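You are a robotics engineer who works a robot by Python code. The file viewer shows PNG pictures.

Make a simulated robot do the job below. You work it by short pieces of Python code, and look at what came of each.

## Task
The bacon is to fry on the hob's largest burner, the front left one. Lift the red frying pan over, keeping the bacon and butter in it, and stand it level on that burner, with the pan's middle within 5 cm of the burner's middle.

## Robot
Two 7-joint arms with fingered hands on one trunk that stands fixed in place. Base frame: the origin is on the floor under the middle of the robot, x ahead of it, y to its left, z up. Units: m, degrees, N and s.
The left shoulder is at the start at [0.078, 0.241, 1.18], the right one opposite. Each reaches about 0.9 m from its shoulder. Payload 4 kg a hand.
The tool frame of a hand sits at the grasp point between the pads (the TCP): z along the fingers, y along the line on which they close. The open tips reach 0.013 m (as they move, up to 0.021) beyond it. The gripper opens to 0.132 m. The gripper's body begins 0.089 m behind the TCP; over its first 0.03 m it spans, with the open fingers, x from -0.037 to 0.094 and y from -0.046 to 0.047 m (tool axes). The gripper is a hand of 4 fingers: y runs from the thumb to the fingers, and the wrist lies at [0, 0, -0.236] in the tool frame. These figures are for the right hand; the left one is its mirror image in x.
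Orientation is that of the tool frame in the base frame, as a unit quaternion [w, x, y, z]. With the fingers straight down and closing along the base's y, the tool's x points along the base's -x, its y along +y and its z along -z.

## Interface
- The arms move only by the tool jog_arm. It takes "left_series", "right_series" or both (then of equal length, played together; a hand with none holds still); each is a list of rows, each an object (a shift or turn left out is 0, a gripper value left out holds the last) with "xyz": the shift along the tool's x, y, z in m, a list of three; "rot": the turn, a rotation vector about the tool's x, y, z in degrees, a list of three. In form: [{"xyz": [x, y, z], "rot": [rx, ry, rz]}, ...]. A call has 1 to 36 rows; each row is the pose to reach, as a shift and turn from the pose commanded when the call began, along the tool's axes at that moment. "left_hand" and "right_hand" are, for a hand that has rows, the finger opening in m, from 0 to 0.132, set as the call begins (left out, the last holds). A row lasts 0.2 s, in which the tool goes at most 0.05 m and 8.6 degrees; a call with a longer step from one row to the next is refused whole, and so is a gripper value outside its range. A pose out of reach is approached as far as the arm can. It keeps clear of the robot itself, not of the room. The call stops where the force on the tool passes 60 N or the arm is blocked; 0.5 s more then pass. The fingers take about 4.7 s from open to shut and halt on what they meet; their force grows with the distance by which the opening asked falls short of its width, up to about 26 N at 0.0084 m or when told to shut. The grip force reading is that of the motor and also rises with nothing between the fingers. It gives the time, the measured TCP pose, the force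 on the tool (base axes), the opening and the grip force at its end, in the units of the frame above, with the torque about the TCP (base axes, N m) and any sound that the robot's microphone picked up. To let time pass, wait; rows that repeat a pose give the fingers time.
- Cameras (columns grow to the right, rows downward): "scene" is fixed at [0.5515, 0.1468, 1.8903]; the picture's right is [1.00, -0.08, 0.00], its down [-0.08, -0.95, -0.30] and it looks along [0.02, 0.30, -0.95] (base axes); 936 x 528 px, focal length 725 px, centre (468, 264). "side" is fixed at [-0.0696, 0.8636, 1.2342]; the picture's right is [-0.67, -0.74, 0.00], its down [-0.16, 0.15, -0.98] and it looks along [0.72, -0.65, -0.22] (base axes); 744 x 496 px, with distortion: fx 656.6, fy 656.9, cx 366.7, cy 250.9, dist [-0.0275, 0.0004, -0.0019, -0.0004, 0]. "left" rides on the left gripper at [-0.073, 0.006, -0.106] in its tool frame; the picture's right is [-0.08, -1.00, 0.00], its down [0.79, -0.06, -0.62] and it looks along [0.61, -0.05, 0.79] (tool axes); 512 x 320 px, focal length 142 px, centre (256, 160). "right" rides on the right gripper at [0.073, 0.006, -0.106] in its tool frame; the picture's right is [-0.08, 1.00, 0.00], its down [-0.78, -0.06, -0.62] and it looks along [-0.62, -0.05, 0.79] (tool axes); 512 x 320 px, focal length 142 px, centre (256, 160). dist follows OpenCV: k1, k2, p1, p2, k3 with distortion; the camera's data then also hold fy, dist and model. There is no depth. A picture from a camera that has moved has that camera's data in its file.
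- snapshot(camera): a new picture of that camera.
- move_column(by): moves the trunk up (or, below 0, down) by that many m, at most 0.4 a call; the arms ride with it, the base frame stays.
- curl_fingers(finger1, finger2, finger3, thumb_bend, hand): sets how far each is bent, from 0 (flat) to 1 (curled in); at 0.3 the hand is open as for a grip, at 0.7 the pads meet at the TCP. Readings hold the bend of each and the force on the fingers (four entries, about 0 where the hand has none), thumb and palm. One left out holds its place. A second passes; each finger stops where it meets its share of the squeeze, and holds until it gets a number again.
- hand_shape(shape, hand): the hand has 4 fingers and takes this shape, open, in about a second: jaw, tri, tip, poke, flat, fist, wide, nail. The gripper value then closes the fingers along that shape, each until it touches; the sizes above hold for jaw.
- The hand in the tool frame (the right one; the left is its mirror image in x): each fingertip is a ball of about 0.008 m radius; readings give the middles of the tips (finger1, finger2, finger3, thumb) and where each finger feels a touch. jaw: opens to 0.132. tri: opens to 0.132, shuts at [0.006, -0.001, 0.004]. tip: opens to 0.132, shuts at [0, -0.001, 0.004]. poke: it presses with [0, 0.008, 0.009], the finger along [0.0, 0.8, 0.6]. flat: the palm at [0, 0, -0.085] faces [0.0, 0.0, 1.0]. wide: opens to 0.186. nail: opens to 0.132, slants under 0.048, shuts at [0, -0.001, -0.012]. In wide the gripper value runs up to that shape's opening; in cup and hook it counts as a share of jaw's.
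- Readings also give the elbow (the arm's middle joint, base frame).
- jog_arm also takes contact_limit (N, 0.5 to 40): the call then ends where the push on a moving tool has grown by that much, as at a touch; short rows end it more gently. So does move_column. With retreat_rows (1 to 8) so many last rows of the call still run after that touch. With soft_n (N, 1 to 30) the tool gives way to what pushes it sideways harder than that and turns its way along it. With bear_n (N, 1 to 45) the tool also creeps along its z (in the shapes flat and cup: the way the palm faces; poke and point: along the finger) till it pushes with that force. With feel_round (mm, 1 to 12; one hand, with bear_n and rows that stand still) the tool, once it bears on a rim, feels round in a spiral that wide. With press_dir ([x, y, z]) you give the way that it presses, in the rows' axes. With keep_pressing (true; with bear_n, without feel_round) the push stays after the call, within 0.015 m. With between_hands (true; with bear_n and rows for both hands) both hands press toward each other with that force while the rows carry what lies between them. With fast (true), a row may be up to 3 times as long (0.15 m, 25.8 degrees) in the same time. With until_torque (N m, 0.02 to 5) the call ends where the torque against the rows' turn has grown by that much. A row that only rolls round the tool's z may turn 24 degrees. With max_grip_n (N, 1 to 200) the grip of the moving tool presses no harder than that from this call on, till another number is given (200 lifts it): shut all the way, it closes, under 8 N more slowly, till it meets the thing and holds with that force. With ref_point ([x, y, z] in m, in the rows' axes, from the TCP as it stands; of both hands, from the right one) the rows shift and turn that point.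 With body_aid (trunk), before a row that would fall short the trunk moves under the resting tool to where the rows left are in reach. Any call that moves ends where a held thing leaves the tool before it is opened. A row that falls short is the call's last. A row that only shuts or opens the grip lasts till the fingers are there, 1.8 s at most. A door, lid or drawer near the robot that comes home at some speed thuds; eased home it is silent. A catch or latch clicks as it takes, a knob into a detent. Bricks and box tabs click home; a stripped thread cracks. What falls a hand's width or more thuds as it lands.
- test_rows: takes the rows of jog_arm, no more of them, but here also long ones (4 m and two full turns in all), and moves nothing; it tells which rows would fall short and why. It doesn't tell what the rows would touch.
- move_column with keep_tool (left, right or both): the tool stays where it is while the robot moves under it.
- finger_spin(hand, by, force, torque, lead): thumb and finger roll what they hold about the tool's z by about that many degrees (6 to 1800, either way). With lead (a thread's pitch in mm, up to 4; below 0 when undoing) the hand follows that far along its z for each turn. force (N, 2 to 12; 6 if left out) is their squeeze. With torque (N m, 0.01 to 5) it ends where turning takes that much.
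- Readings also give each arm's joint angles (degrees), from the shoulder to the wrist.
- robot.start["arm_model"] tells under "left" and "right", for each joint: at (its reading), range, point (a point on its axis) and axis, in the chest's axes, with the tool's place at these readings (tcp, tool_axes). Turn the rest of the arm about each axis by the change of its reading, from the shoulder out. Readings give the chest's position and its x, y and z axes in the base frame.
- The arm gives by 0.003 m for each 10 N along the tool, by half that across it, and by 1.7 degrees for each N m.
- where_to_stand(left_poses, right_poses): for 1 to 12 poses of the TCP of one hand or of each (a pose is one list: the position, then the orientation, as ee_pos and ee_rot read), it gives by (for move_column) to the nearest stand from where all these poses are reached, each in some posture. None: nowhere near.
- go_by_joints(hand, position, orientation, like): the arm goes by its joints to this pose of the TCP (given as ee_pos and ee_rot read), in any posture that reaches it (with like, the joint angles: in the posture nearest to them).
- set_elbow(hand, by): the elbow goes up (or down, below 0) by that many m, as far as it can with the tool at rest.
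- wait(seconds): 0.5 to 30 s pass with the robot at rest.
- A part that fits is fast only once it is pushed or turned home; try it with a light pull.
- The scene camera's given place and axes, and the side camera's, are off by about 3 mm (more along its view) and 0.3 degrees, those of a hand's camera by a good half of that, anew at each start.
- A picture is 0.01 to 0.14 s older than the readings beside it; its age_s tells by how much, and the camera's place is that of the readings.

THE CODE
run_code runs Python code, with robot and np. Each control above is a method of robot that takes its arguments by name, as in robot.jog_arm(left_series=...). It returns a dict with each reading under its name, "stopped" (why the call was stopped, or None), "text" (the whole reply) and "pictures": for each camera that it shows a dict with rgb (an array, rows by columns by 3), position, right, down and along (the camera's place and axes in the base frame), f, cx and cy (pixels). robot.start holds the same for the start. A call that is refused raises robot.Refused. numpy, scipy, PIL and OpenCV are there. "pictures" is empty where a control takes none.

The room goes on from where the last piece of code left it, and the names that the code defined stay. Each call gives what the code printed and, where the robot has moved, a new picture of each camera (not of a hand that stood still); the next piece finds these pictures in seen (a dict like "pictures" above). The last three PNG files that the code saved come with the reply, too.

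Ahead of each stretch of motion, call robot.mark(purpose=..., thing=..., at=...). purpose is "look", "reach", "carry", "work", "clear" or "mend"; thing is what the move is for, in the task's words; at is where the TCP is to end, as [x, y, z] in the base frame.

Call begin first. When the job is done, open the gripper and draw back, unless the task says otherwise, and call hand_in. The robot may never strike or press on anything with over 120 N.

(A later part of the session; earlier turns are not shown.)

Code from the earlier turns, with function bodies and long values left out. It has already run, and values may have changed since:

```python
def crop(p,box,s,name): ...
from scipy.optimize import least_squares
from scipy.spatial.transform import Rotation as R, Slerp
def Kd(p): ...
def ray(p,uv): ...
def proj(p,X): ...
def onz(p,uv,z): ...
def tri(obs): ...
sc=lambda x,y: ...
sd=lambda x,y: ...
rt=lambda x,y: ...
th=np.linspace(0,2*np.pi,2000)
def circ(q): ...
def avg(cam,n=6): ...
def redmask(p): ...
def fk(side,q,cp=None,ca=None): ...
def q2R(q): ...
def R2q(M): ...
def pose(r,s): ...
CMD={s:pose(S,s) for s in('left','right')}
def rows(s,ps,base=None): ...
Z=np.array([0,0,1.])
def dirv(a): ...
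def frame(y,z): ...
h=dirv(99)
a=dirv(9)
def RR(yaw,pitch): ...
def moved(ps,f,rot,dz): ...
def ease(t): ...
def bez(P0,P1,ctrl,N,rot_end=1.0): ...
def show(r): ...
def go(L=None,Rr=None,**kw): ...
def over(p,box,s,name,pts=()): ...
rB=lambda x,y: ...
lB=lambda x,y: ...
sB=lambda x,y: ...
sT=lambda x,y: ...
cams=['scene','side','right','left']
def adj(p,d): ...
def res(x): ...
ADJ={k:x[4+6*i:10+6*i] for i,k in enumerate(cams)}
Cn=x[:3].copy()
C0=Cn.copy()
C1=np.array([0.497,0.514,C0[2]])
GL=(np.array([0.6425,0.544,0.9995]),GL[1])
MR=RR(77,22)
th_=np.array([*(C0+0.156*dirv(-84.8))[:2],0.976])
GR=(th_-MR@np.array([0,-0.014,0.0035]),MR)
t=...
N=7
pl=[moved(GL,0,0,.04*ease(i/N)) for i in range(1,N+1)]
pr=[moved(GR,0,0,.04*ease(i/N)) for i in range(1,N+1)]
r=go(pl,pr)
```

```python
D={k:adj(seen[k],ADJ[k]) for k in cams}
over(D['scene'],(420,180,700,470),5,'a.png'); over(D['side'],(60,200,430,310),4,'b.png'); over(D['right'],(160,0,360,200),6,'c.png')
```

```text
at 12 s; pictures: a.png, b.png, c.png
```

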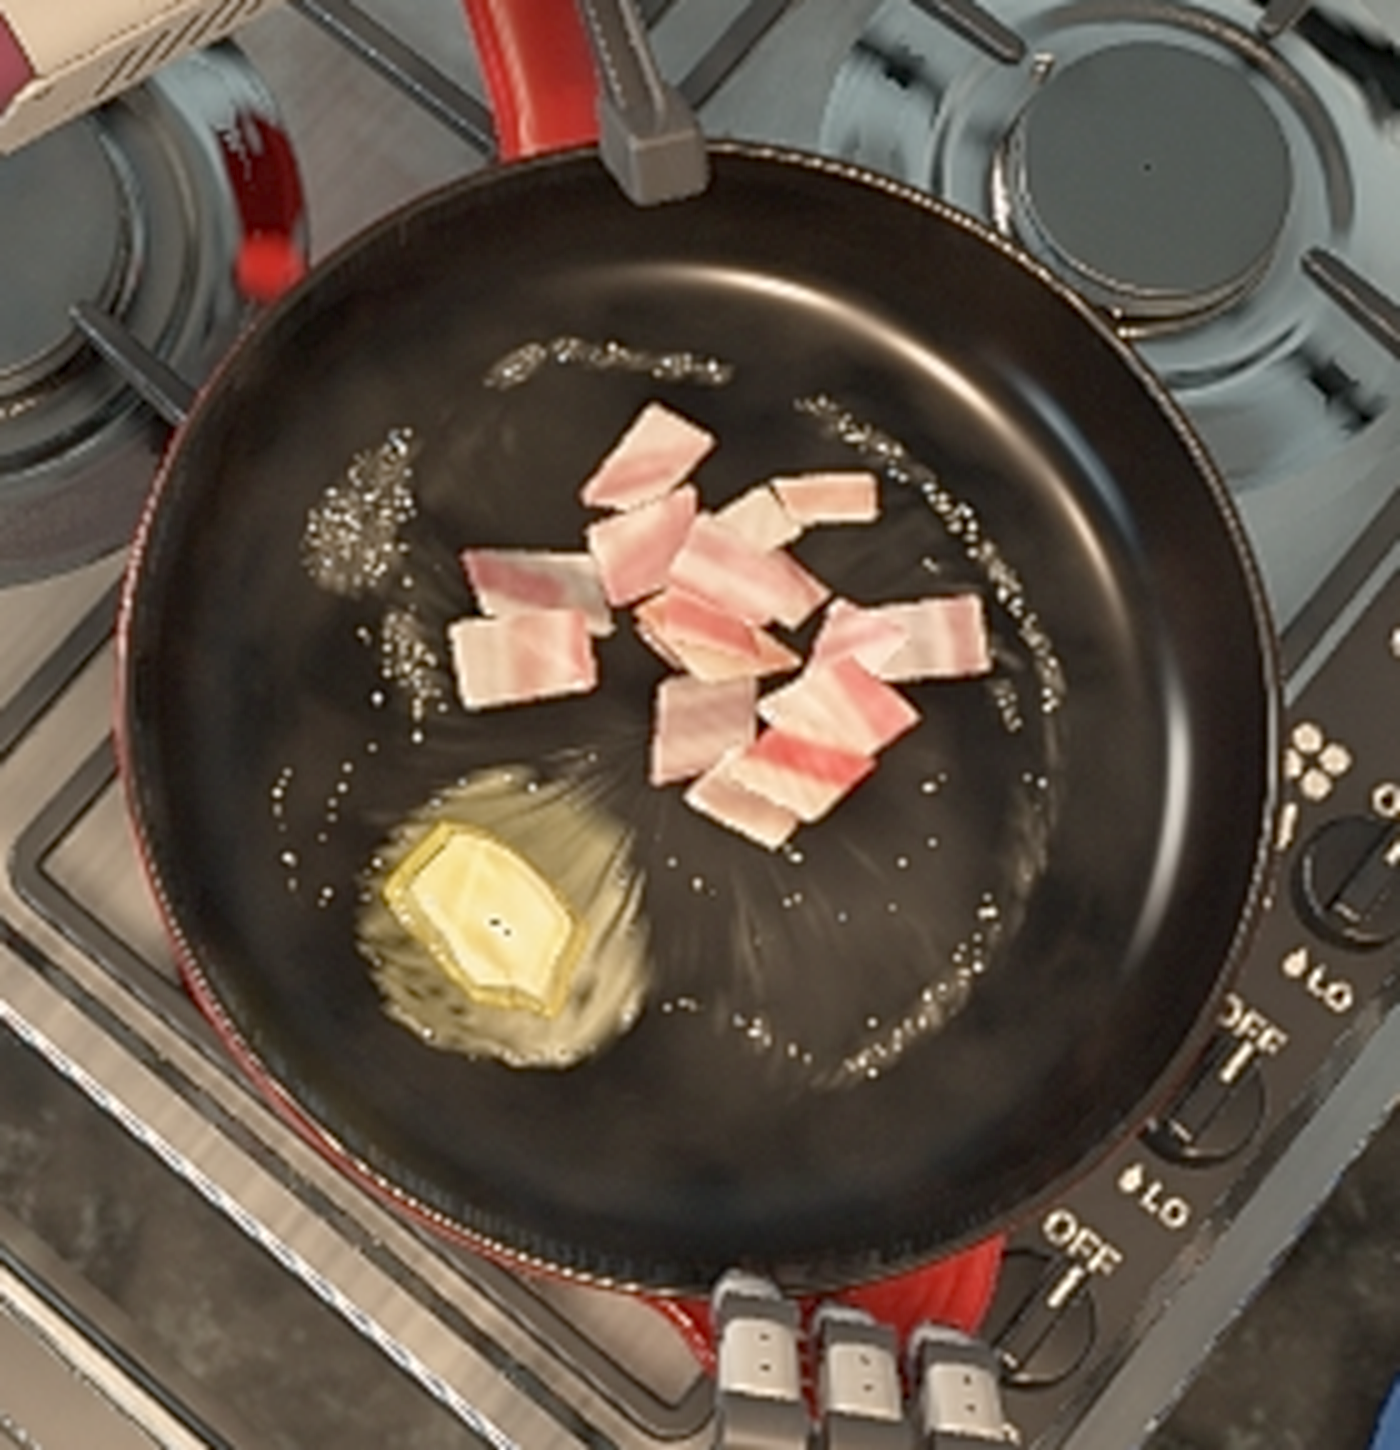

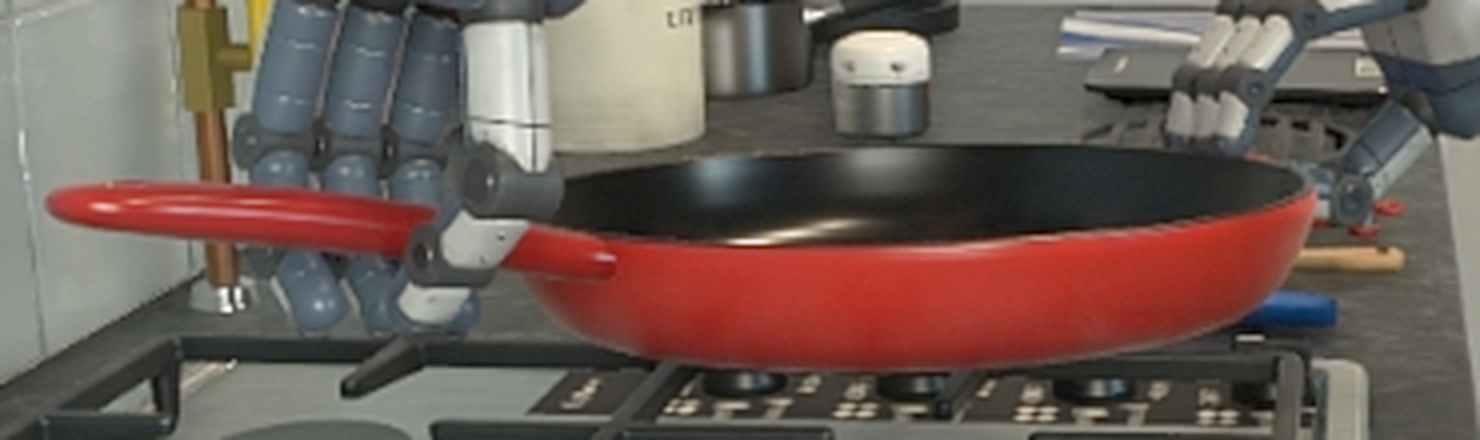

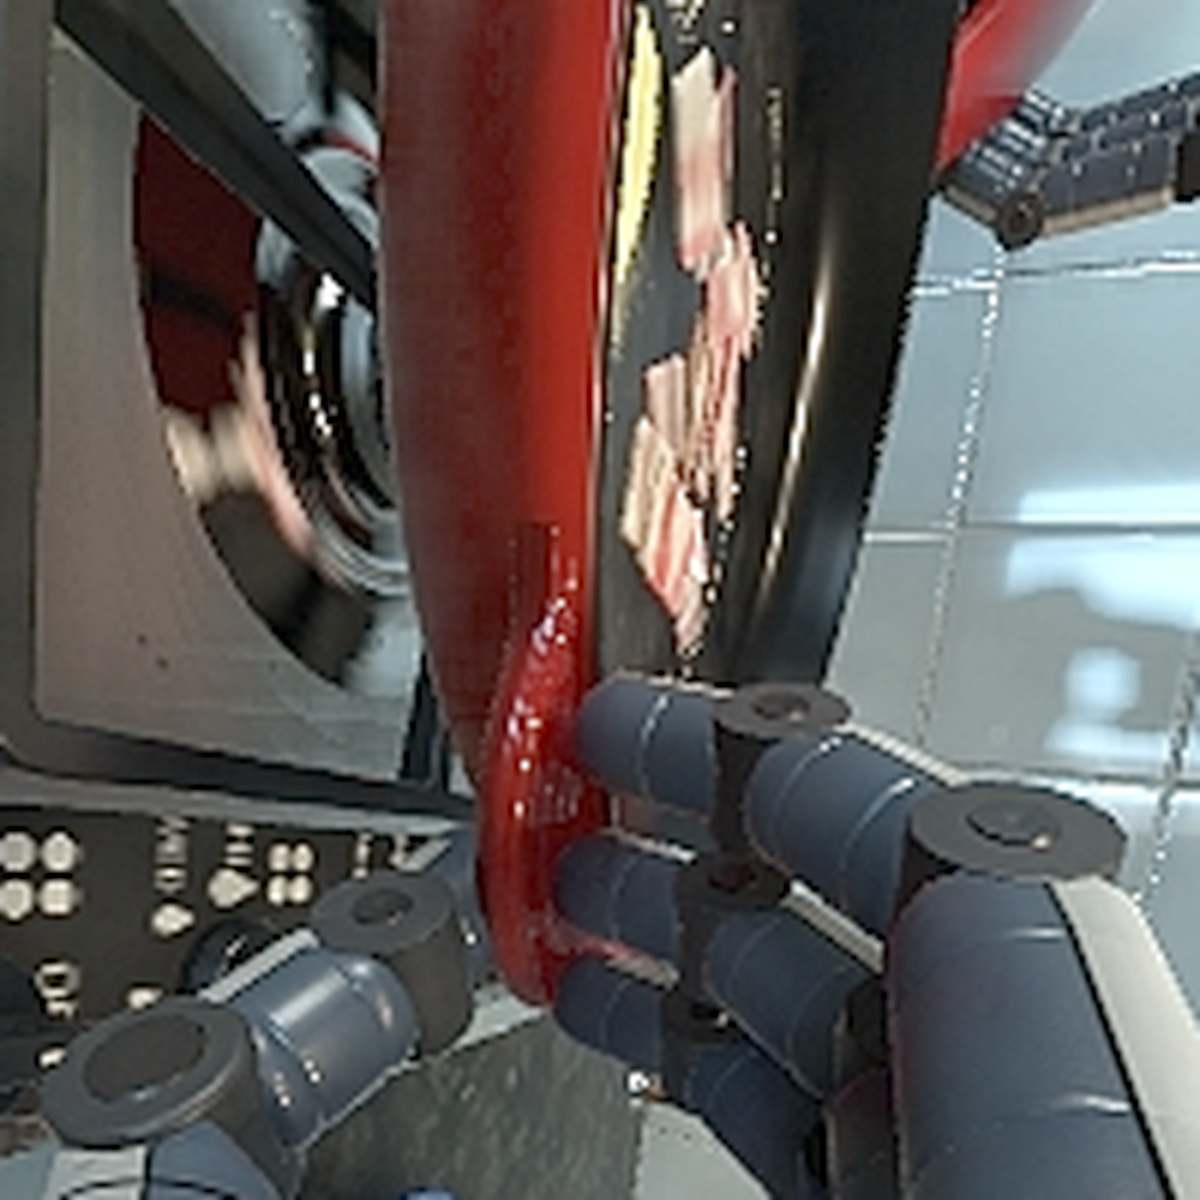

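```python
def fitrim(cs,obs,x0,rad=0.1415):
    def res(x):
        nn=np.array([x[3],x[4],1.]); nn/=np.linalg.norm(nn); out=[]
        e1=np.cross([0,1,0],nn); e1/=np.linalg.norm(e1); e2=np.cross(nn,e1)
        Cc=x[:3]+rad*(np.outer(np.cos(th),e1)+np.outer(np.sin(th),e2)); pr={k:proj(cs[k],Cc) for k in {o[0] for o in obs}}
        for k,uv in obs:
            c=pr[k]; i=np.argmin(np.linalg.norm(c[:-1]-uv,axis=1)); d=c[i+1]-c[i]; d/=np.linalg.norm(d); e=uv-c[i]; out.append(d[0]*e[1]-d[1]*e[0])
        return out
    f=least_squares(res,x0,x_scale=.003); return f.x,np.round(f.fun,1)
obs=[('scene',(420+x/5,180+y/5)) for x,y in[(120,650),(185,430),(310,270),(480,168),(780,146),(950,208),(1130,350),(1250,560),(1280,740),(1225,990),(1030,1212),(850,1288),(620,1292),(400,1200),(230,1015),(140,830)]]\
 +[('side',(60+x/4,200+y/4)) for x,y in[(580,175),(720,154),(900,143),(1100,146),(1250,160),(1316,190),(1240,213),(1100,232),(900,246),(750,247),(620,238)]]\
 +[('right',(160+x/6,y/6)) for x,y in[(622,20),(608,200),(598,400),(594,600),(956,20),(930,200),(893,400),(850,600)]]
xr,e=fitrim(D,obs,[0.675,0.336,1.035,0,-0.05]); print(xr,e)
print('lean along handle',np.degrees(xr[3:]@h[:2]),'across',np.degrees(xr[3:]@a[:2]))
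p_,M_=pose(r,'right'); tp=p_+M_@r['right_fingertips'][3]; print('thumb r',np.linalg.norm((tp-xr[:3])[:2]))
```

```text
[ 0.6782  0.3378  1.0354  0.076  -0.0538] [ 0.3 -0.2  0.2  0.7  0.2 -0.5 -0.6 -0.7 -0.8 -0.7 -0.4  0.1  0.4 -0.2
 -2.4 -0.7  0.2  1.1  1.6  1.3  1.2 -0.4 -1.9 -1.5 -0.3  0.3  0.2  1.3
  0.7  0.3  0.3 -1.3 -0.8 -0.5  0.2]
lean along handle -3.725764340360107 across 3.820734667631733
thumb r 0.1583917803878767
at 12 s; pictures: none, as the robot has not moved
```

```python
def rigid(c0,c1,rv,N,ctrl=()):
    out={'left':[],'right':[]}
    for (c,Q) in bez((c0,np.eye(3)),(c1,R.from_rotvec(rv).as_matrix()),ctrl,N,rot_end=0.8):
        for s in out: out[s].append((c+Q@(CMD[s][0]-c0),Q@CMD[s][1]))
    return out['left'],out['right']
nn=np.array([xr[3],xr[4],1]); nn/=np.linalg.norm(nn); rv=np.cross(nn,Z)+np.radians(2)*Z
c1=C1+0.017*Z
pl,pr=rigid(xr[:3],c1,rv,18,ctrl=[C1+0.045*Z])
dn=lambda ps:[(ps[-1][0]-0.025*Z,ps[-1][1])]
t=robot.test_rows(left_series=rows('left',pl+dn(pl)),right_series=rows('right',pr+dn(pr)))['text'];print(t)
if t.startswith('every row'):
    robot.mark(purpose='carry',thing='red frying pan',at=(pl[-1][0]-0.019*Z).tolist())
    r=go(pl,pr)
```

```text
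every row is in reach
left fingertips at the last pose, as now bent (base frame): [[0.465, 0.698, 0.97], [0.463, 0.721, 0.973], [0.458, 0.743, 0.976], [0.447, 0.717, 0.976]]
right fingertips at the last pose, as now bent (base frame): [[0.492, 0.372, 0.995], [0.514, 0.364, 0.992], [0.537, 0.359, 0.992], [0.514, 0.357, 0.974]]
time_s: 16.1
left_ee_pos: [0.4537, 0.7211, 0.9993]
left_ee_rot: [-0.037, 0.632, 0.771, 0.07]
left_force: [-1.0, 4.1, -12.9]
left_moment: [-0.04, 0.08, 0.02]
left_grip_width: 0.0109
left_finger_force: 26.5
left_shape: jaw
left_bend: [0.71, 0.71, 0.71, 0.68]
left_finger forces: [6.2, 5.9, 7.3, 0.1, 19.3, 0.0]
left_fingertips: [[-0.023, 0.0069, 0.0033], [-0.0005, 0.0076, 0.0028], [0.0229, 0.0078, 0.003], [-0.0004, -0.0068, -0.0004]]
left_touch: [[-0.0231, 0.0192, -0.0131], [-0.0008, 0.0215, -0.0147], [0.0238, 0.022, -0.0178], [0.0003, -0.0104, -0.0147]]
left_joint angles: [146.0, 35.4, -39.1, 69.5, -0.6, -51.0, -38.7]
left_elbow: [0.2715, 0.4531, 1.3694]
right_ee_pos: [0.5141, 0.3599, 1.0128]
right_ee_rot: [0.084, 0.059, 0.836, 0.538]
right_force: [0.2, -3.6, -10.9]
right_moment: [0.25, 0.15, 0.04]
right_grip_width: 0.0057
right_finger_force: 25.6
right_shape: jaw
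right_bend: [0.69, 0.71, 0.72, 0.67]
right_finger forces: [12.0, 6.3, 2.3, 0.1, 28.5, 0.1]
right_fingertips: [[0.0229, 0.0096, 0.0044], [-0.0001, 0.006, 0.0046], [-0.0234, 0.0041, 0.0046], [-0.0002, -0.0138, 0.0027]]
right_touch: [[0.022, 0.0077, 0.0088], [0.0019, 0.0021, 0.0099], [-0.0236, -0.0009, 0.0076], [-0.0001, -0.0078, 0.0015]]
right_joint angles: [110.1, -13.9, 61.1, 77.6, -11.2, 5.9, -59.0]
right_elbow: [0.3984, -0.1373, 1.2436]
left joints allow a turn about the tool's z of: [160.0, -240.0]
right joints allow a turn about the tool's z of: [290.0, -10.0]
trunk travel left (down, up): [-0.193, 0.158]
chest position: [0.0599, 0.0015, 1.1817]
chest axes: [[0.9939, -0.0002, -0.1106], [0.0, 1.0, -0.0016], [0.1106, 0.0016, 0.9939]]
at 16 s; pictures: scene, right, left, side
```

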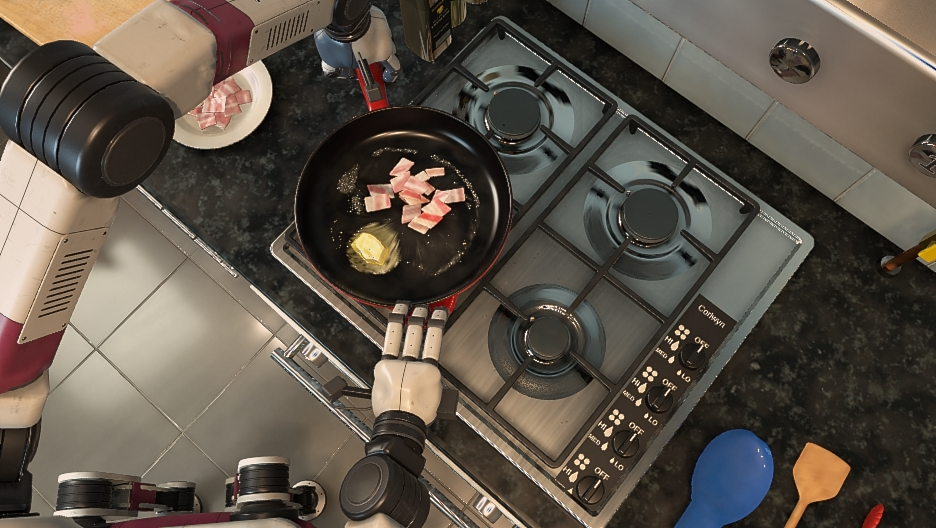

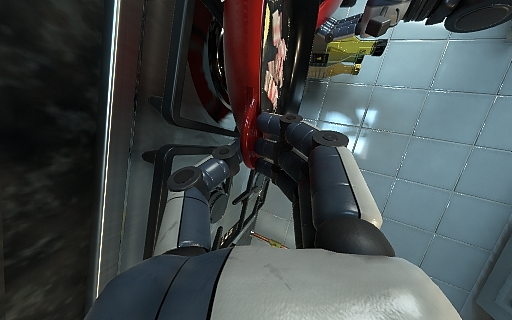

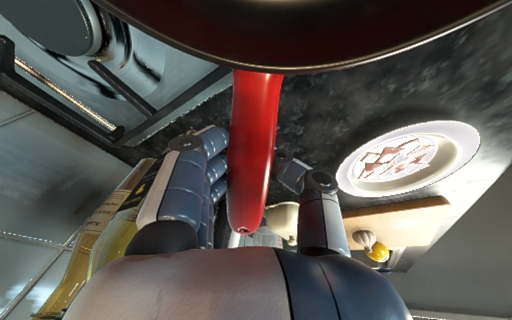

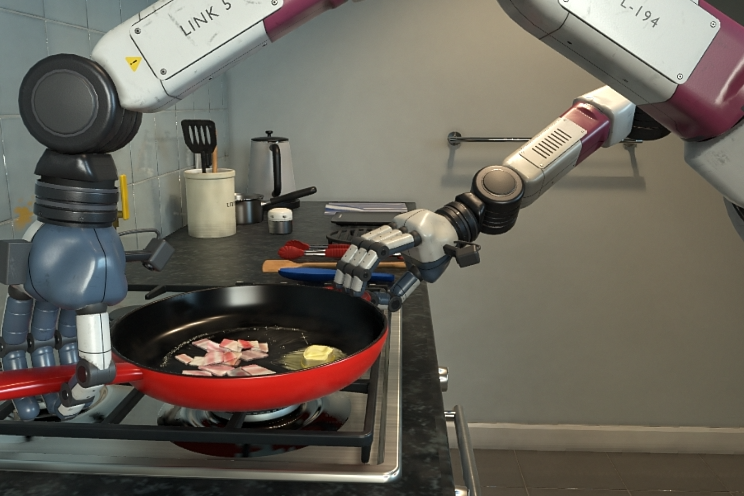

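```python
D={k:adj(seen[k],ADJ[k]) for k in cams}
pts=[(circ([*c1,0.1415])[::50],'cyan')]
over(D['scene'],(270,0,550,330),4,'a.png',pts); over(D['side'],(0,250,430,470),4,'b.png',pts)
```

```text
at 16 s; pictures: a.png, b.png
```

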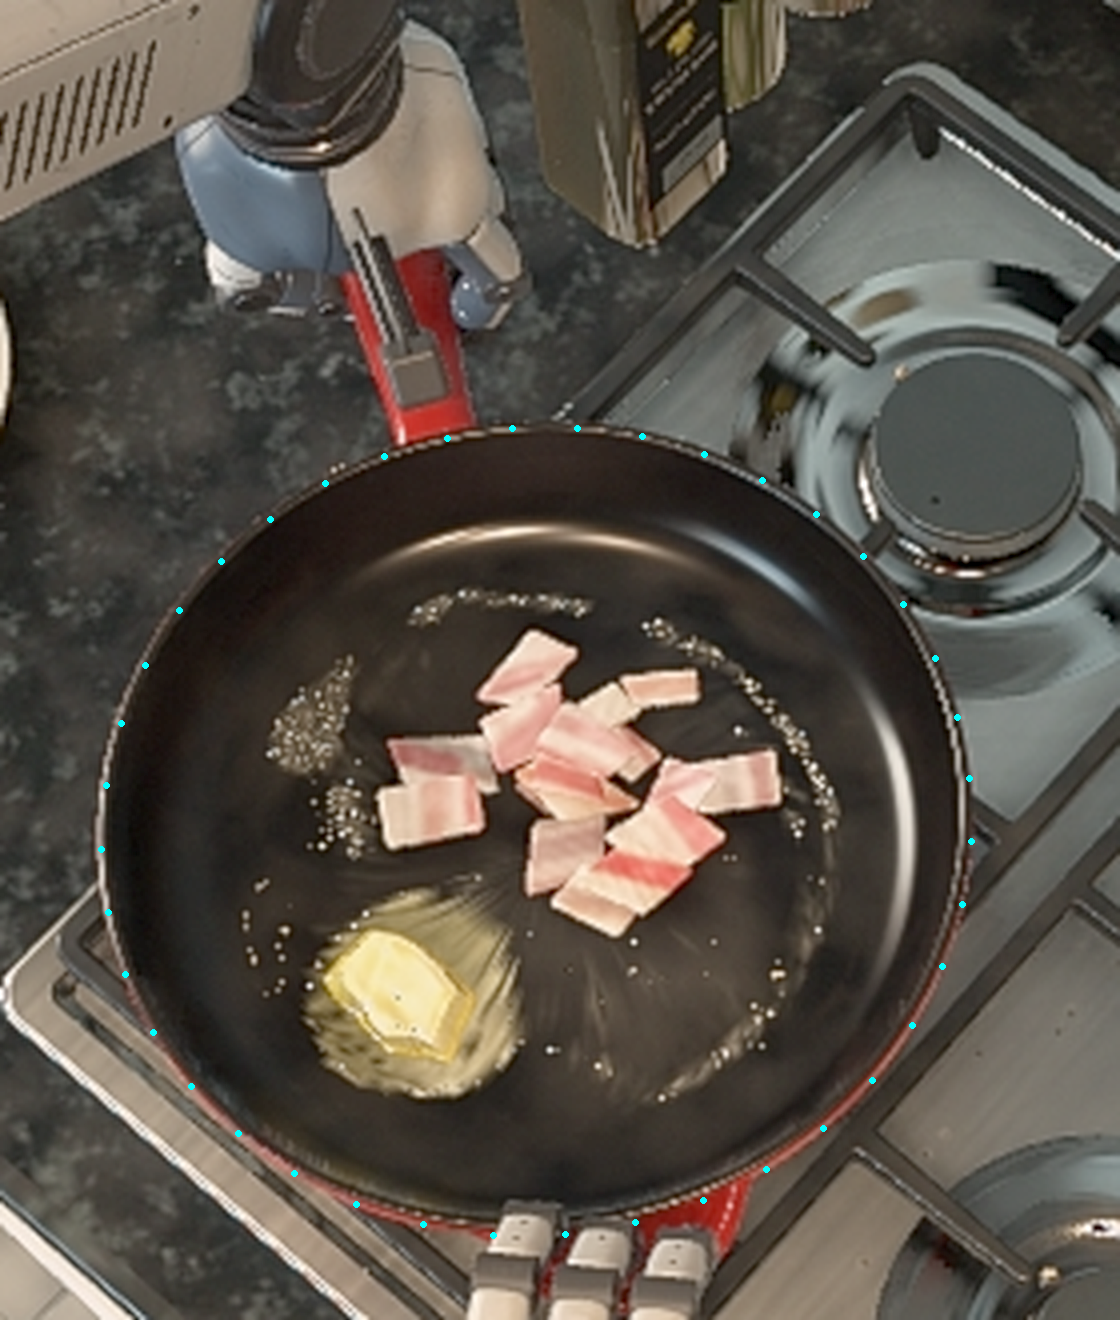

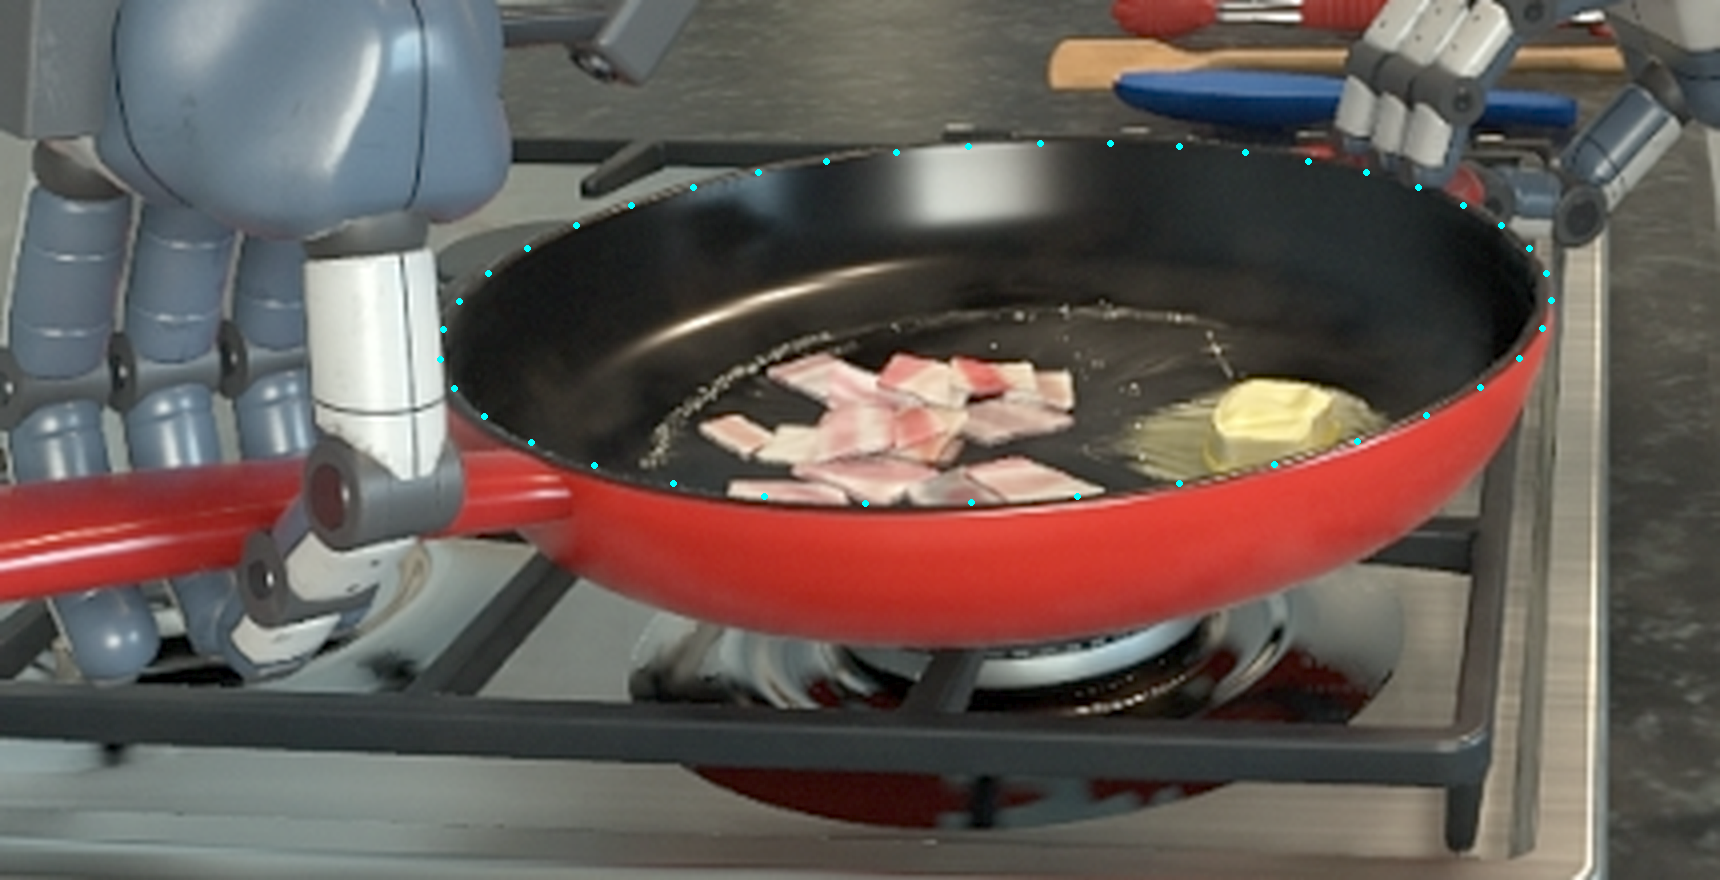

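```python
N=8
eo=lambda t:1-(1-t)**1.7
pl=[(CMD['left'][0]-0.020*eo(i/N)*Z,CMD['left'][1]) for i in range(1,N+1)]
pr=[(CMD['right'][0]-0.0235*eo(i/N)*Z,CMD['right'][1]) for i in range(1,N+1)]
robot.mark(purpose='carry',thing='red frying pan',at=pl[-1][0].tolist())
r=go(pl,pr,contact_limit=16)
```

```text
time_s: 17.9
left_ee_pos: [0.4544, 0.7206, 0.982]
left_ee_rot: [-0.037, 0.632, 0.771, 0.07]
left_force: [-1.2, 5.6, -6.8]
left_moment: [-0.08, 0.13, 0.03]
left_grip_width: 0.0096
left_finger_force: 26.2
left_shape: jaw
left_bend: [0.71, 0.71, 0.71, 0.73]
left_finger forces: [6.9, 5.9, 7.6, 0.0, 17.9, 0.0]
left_fingertips: [[-0.023, 0.0069, 0.0033], [-0.0005, 0.0076, 0.0028], [0.0229, 0.0078, 0.003], [-0.0004, -0.0068, -0.0004]]
left_touch: [[-0.0228, 0.019, -0.0124], [-0.0002, 0.0208, -0.0156], [0.0234, 0.0229, -0.017], [-0.0003, -0.0116, -0.0176]]
left_joint angles: [144.3, 36.1, -38.2, 69.9, -0.5, -49.0, -38.5]
left_elbow: [0.2748, 0.4576, 1.3628]
right_ee_pos: [0.5141, 0.3588, 0.9919]
right_ee_rot: [0.084, 0.059, 0.835, 0.541]
right_force: [0.7, -5.0, -6.4]
right_moment: [0.3, 0.17, 0.06]
right_grip_width: 0.0066
right_finger_force: 26.4
right_shape: jaw
right_bend: [0.69, 0.71, 0.71, 0.67]
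right_finger forces: [14.3, 7.8, 2.8, 0.0, 27.3, 0.0]
right_fingertips: [[0.0233, 0.0112, 0.0046], [-0.0001, 0.006, 0.0046], [-0.0231, 0.0045, 0.0055], [-0.0003, -0.0129, 0.0032]]
right_touch: [[0.0235, 0.0077, 0.0092], [0.0031, 0.0035, 0.01], [-0.023, -0.001, 0.0083], [-0.0004, -0.0069, 0.0002]]
right_joint angles: [106.5, -13.8, 61.1, 76.5, -13.2, 6.5, -60.1]
right_elbow: [0.3993, -0.1308, 1.2226]
left joints allow a turn about the tool's z of: [160.0, -240.0]
right joints allow a turn about the tool's z of: [280.0, 0.0]
trunk travel left (down, up): [-0.193, 0.158]
chest position: [0.0602, 0.001, 1.1835]
chest axes: [[0.994, -0.0001, -0.1097], [0.0, 1.0, -0.0009], [0.1097, 0.0009, 0.994]]
at 18 s; pictures: scene, right, left, side
```

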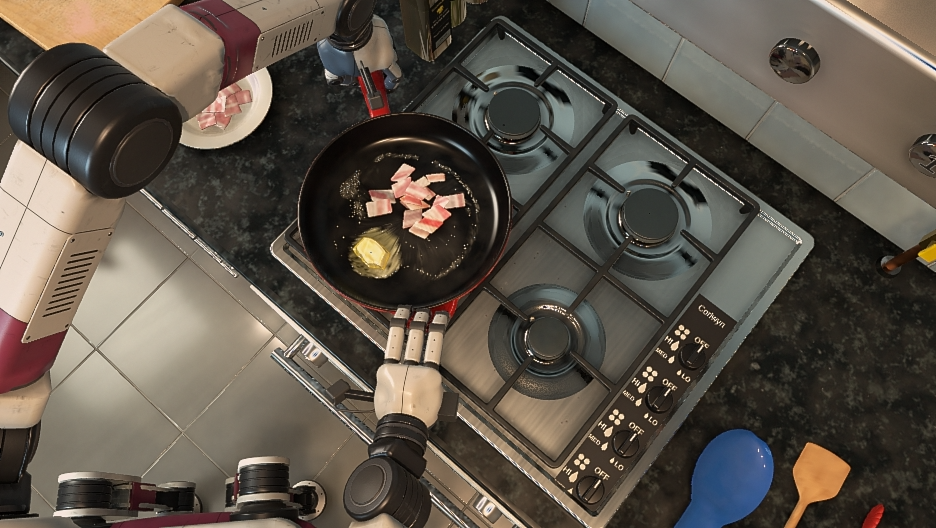

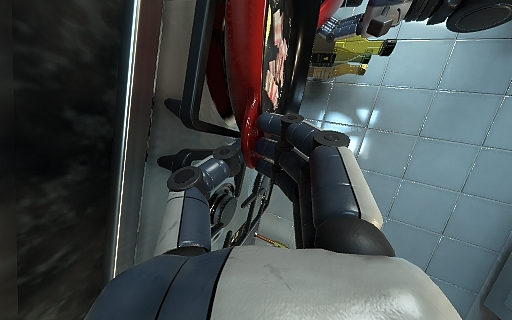

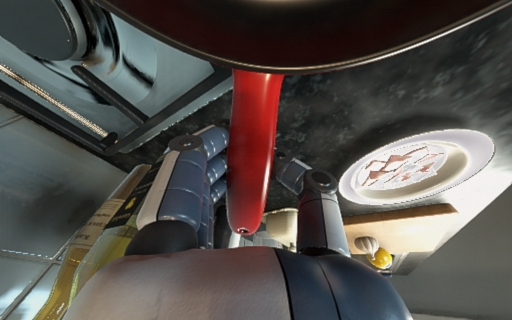

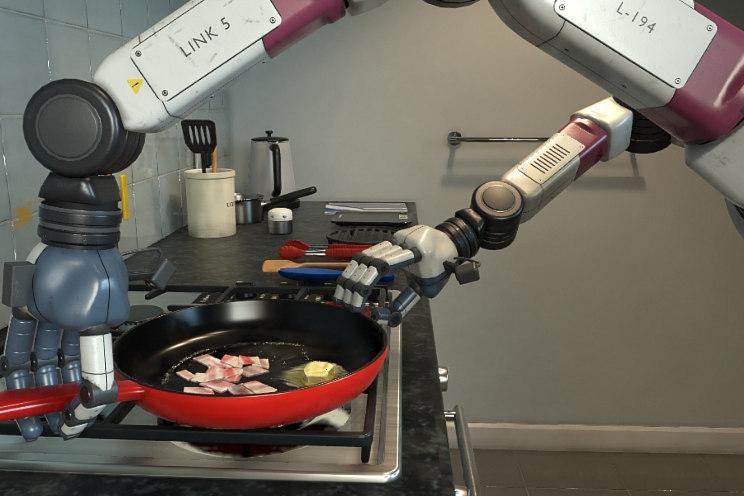

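```python
N=9
pl=[(CMD['left'][0]-0.0025*min(1,i/2)*Z,CMD['left'][1]) for i in range(1,N+1)]
pr=[(CMD['right'][0]-0.002*min(1,i/2)*Z,CMD['right'][1]) for i in range(1,N+1)]
robot.mark(purpose='clear',thing='red frying pan',at=pl[-1][0].tolist())
r=go(pl,pr,left_hand=0.062,right_hand=0.028)
print(CMD)
```

```text
time_s: 19.8
left_ee_pos: [0.4541, 0.7176, 0.978]
left_ee_rot: [-0.037, 0.632, 0.771, 0.071]
left_force: [0.6, 0.8, 0.3]
left_mean force: [-0.03, 0.17, -0.17]
left_moment: [-0.02, 0.02, 0.0]
left_grip_width: 0.0612
left_finger_force: 0.0
left_shape: jaw
left_bend: [0.51, 0.52, 0.52, 0.52]
left_finger forces: [0.0, 0.1, 0.0, 0.0, 0.1, 0.0]
left_fingertips: [[-0.0233, 0.04, 0.0049], [-0.0006, 0.039, 0.0053], [0.0225, 0.0382, 0.0051], [0.0003, -0.0403, 0.004]]
left_joint angles: [144.0, 36.3, -37.9, 70.5, -0.4, -48.1, -38.6]
left_elbow: [0.275, 0.4597, 1.3621]
right_ee_pos: [0.5126, 0.3601, 0.9881]
right_ee_rot: [0.087, 0.056, 0.837, 0.537]
right_force: [-0.7, -0.3, 0.4]
right_mean force: [0.31, -0.85, 0.35]
right_moment: [-0.02, -0.02, 0.01]
right_grip_width: 0.029
right_finger_force: 0.1
right_shape: jaw
right_bend: [0.61, 0.62, 0.61, 0.61]
right_finger forces: [0.1, 0.0, 0.0, 0.0, 0.1, 0.0]
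right_fingertips: [[0.0231, 0.0218, 0.0048], [-0.0001, 0.022, 0.0047], [-0.0227, 0.0212, 0.005], [0.0001, -0.0233, 0.0033]]
right_joint angles: [106.6, -14.5, 60.4, 76.2, -13.1, 6.8, -60.0]
right_elbow: [0.4002, -0.1306, 1.2247]
left joints allow a turn about the tool's z of: [160.0, -240.0]
right joints allow a turn about the tool's z of: [280.0, 0.0]
trunk travel left (down, up): [-0.193, 0.158]
chest position: [0.0581, -0.0004, 1.1817]
chest axes: [[0.994, 0.0, -0.1091], [0.0, 1.0, 0.0], [0.1091, 0.0, 0.994]]
{'left': (array([0.4543, 0.7187, 0.9779]), array([[-0.2001,  0.9791,  0.0357],
       [ 0.9693,  0.1925,  0.1527],
       [ 0.1427,  0.0652, -0.9876]])), 'right': (array([0.5119, 0.3608, 0.9888]), array([[-0.9784,  0.001 ,  0.2069],
       [ 0.1886,  0.4157,  0.8897],
       [-0.0851,  0.9095, -0.4069]]))}
at 20 s; pictures: scene, right, left, side
```

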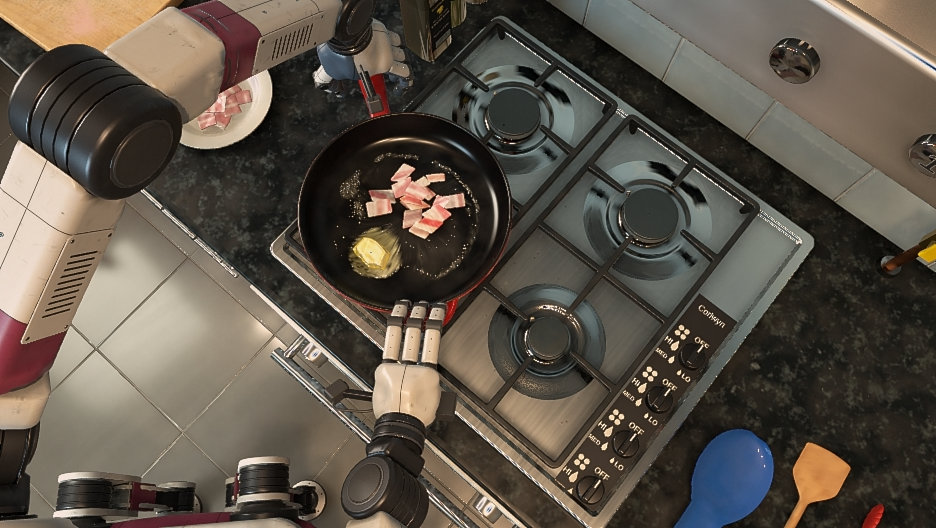

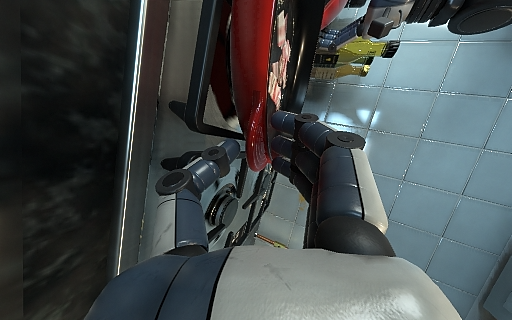

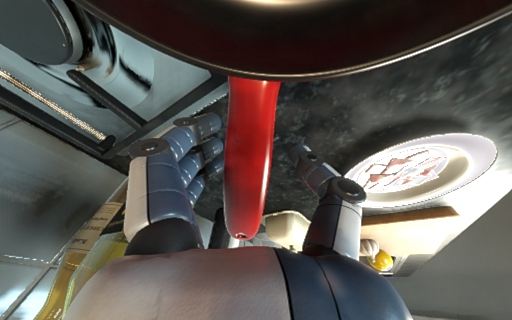

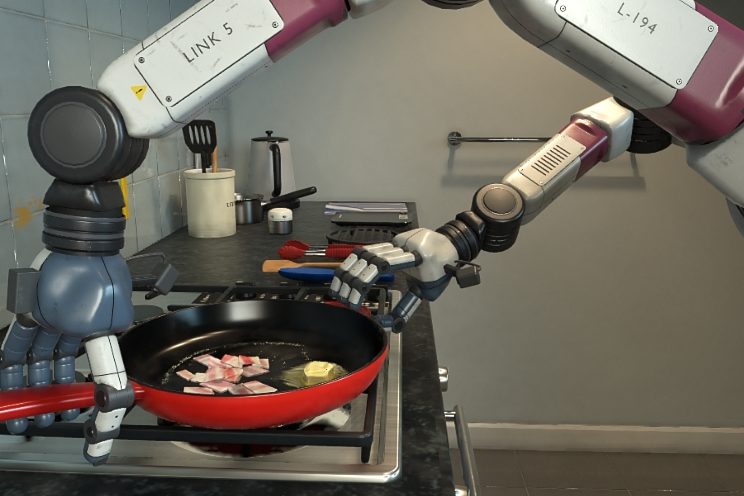

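```python
L0,R0=CMD['left'],CMD['right']
L1=(np.array([0.36,0.67,1.13]),L0[1]); R1=(np.array([0.485,0.18,1.11]),R0[1])
pl=bez(L0,L1,[L0[0]-0.07*L0[1][:,2]+[0.003,0,0],L0[0]-0.13*L0[1][:,2]+[0.004,0,0]],16)
pr=bez(R0,R1,[R0[0]-0.06*dirv(77)+0.006*Z,R0[0]-0.12*dirv(77)+0.045*Z],16)
print(np.array([p for p,_ in pl])[:9],np.array([p for p,_ in pr])[:9])
t=robot.test_rows(left_series=rows('left',pl),right_series=rows('right',pr))['text'];print(t)
if t.startswith('every row'):
    robot.mark(purpose='clear',thing='red frying pan',at=L1[0].tolist())
    r=go(pl[:7],pr[:7])
    if not r['stopped']: r=go(pl[7:],pr[7:],left_hand=0.11,right_hand=0.08)
```

```text
[[0.4543 0.7183 0.9802]
 [0.4543 0.7173 0.9867]
 [0.4543 0.7157 0.9968]
 [0.4541 0.7137 1.0095]
 [0.4533 0.7112 1.0241]
 [0.4514 0.7083 1.0397]
 [0.448  0.705  1.0556]
 [0.4425 0.7011 1.071 ]
 [0.4345 0.6968 1.0851]] [[0.5115 0.3588 0.989 ]
 [0.5102 0.3532 0.9898]
 [0.5082 0.3446 0.9913]
 [0.5057 0.3333 0.9941]
 [0.5027 0.32   0.9984]
 [0.4996 0.3051 1.0046]
 [0.4964 0.2891 1.0128]
 [0.4934 0.2724 1.0231]
 [0.4908 0.2556 1.0352]]
every row is in reach
left fingertips at the last pose, as now bent (base frame): [[0.402, 0.656, 1.124], [0.398, 0.678, 1.127], [0.393, 0.7, 1.131], [0.32, 0.663, 1.123]]
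right fingertips at the last pose, as now bent (base frame): [[0.465, 0.197, 1.126], [0.487, 0.193, 1.128], [0.51, 0.189, 1.13], [0.487, 0.172, 1.087]]
time_s: 21.7
left_ee_pos: [0.4482, 0.7046, 1.055]
left_ee_rot: [-0.036, 0.632, 0.771, 0.072]
left_force: [-0.5, -0.1, -0.2]
left_moment: [0.01, 0.03, 0.02]
left_grip_width: 0.0611
left_finger_force: 0.0
left_shape: jaw
left_bend: [0.51, 0.51, 0.51, 0.52]
left_finger forces: [0.0, 0.1, 0.0, 0.1, 0.1, 0.0]
left_fingertips: [[-0.0233, 0.04, 0.0049], [-0.0006, 0.039, 0.0053], [0.0225, 0.0382, 0.0051], [0.0003, -0.0403, 0.004]]
left_joint angles: [152.0, 30.4, -42.7, 72.2, 0.1, -55.2, -39.1]
left_elbow: [0.2567, 0.4339, 1.4018]
right_ee_pos: [0.4985, 0.2891, 1.0128]
right_ee_rot: [0.087, 0.056, 0.837, 0.537]
right_force: [-0.6, 0.0, 0.4]
right_moment: [0.02, -0.02, -0.05]
right_grip_width: 0.0289
right_finger_force: 0.0
right_shape: jaw
right_bend: [0.61, 0.62, 0.61, 0.61]
right_finger forces: [0.0, 0.0, 0.0, 0.0, 0.0, 0.1]
right_fingertips: [[0.0231, 0.0218, 0.0048], [-0.0001, 0.022, 0.0047], [-0.0227, 0.0212, 0.005], [0.0001, -0.0233, 0.0033]]
right_joint angles: [112.8, -2.8, 60.2, 94.1, -13.8, 11.7, -59.7]
right_elbow: [0.4082, -0.1988, 1.2624]
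left joints allow a turn about the tool's z of: [160.0, -240.0]
right joints allow a turn about the tool's z of: [340.0, -100.0]
trunk travel left (down, up): [-0.193, 0.158]
chest position: [0.0583, -0.0002, 1.1815]
chest axes: [[0.994, 0.0, -0.1097], [0.0, 1.0, -0.0002], [0.1097, 0.0002, 0.994]]
time_s: 23.9
left_ee_pos: [0.3607, 0.6696, 1.1318]
left_ee_rot: [-0.036, 0.632, 0.771, 0.072]
left_force: [0.6, -0.7, -0.7]
left_moment: [0.0, 0.0, -0.02]
left_grip_width: 0.1099
left_finger_force: 0.0
left_shape: jaw
left_bend: [0.37, 0.37, 0.37, 0.37]
left_finger forces: [0.0, 0.0, 0.0, 0.0, 0.0, 0.0]
left_fingertips: [[-0.0231, 0.0629, 0.0051], [-0.0009, 0.0632, 0.0059], [0.0223, 0.0631, 0.0055], [0.0006, -0.065, 0.0033]]
left_joint angles: [162.0, 15.6, -60.2, 89.6, 13.0, -56.7, -54.6]
left_elbow: [0.2263, 0.3581, 1.4659]
right_ee_pos: [0.4878, 0.1785, 1.1089]
right_ee_rot: [0.087, 0.056, 0.837, 0.537]
right_force: [0.8, -0.4, 0.0]
right_moment: [0.0, 0.01, 0.03]
right_grip_width: 0.0775
right_finger_force: 0.2
right_shape: jaw
right_bend: [0.46, 0.46, 0.46, 0.47]
right_finger forces: [0.0, 0.0, 0.1, 0.1, 0.1, 0.1]
right_fingertips: [[0.023, 0.047, 0.0051], [-0.0002, 0.0485, 0.0052], [-0.0233, 0.0472, 0.0046], [0.0005, -0.0482, 0.0032]]
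right_joint angles: [128.1, 16.1, 60.2, 112.7, -12.0, 6.4, -57.4]
right_elbow: [0.3735, -0.3122, 1.3415]
left joints allow a turn about the tool's z of: [130.0, -260.0]
right joints allow a turn about the tool's z of: [360.0, -200.0]
trunk travel left (down, up): [-0.193, 0.158]
chest position: [0.0599, -0.0004, 1.1814]
chest axes: [[0.9938, 0.0, -0.1111], [0.0, 1.0, -0.0001], [0.1111, 0.0001, 0.9938]]
at 24 s; pictures: scene, right, left, side
```

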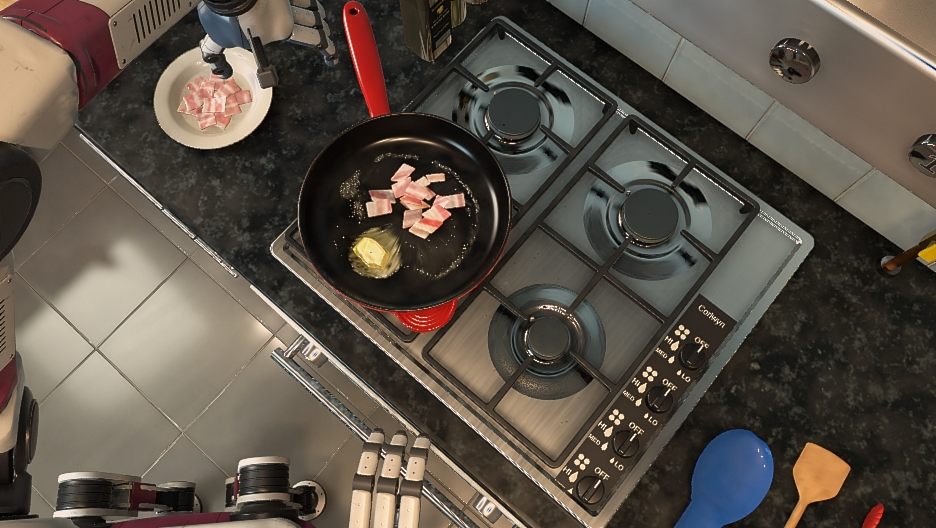

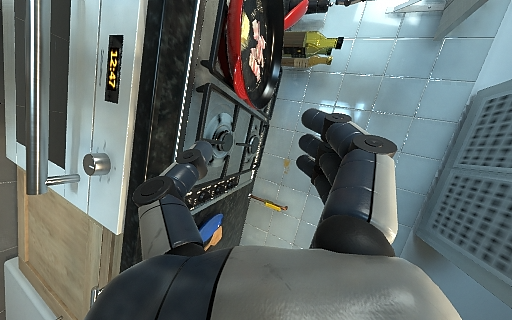

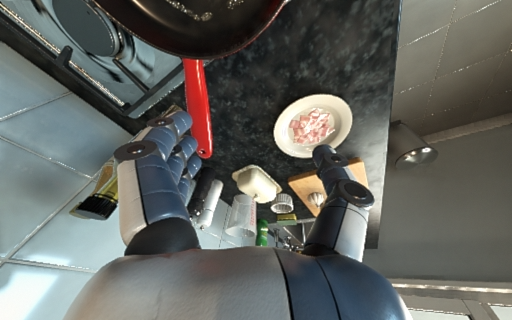

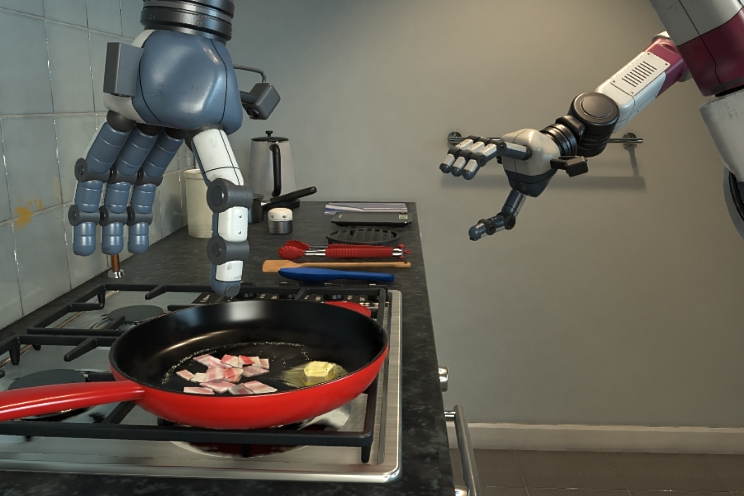

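```python
D={k:adj(seen[k],ADJ[k]) for k in cams}
pts=[(circ([*C1,0.1415])[::50],'cyan')]
over(D['scene'],(270,0,550,350),4,'a.png',pts); over(D['side'],(60,270,430,470),4,'b.png',pts)
```

```text
at 24 s; pictures: a.png, b.png
```

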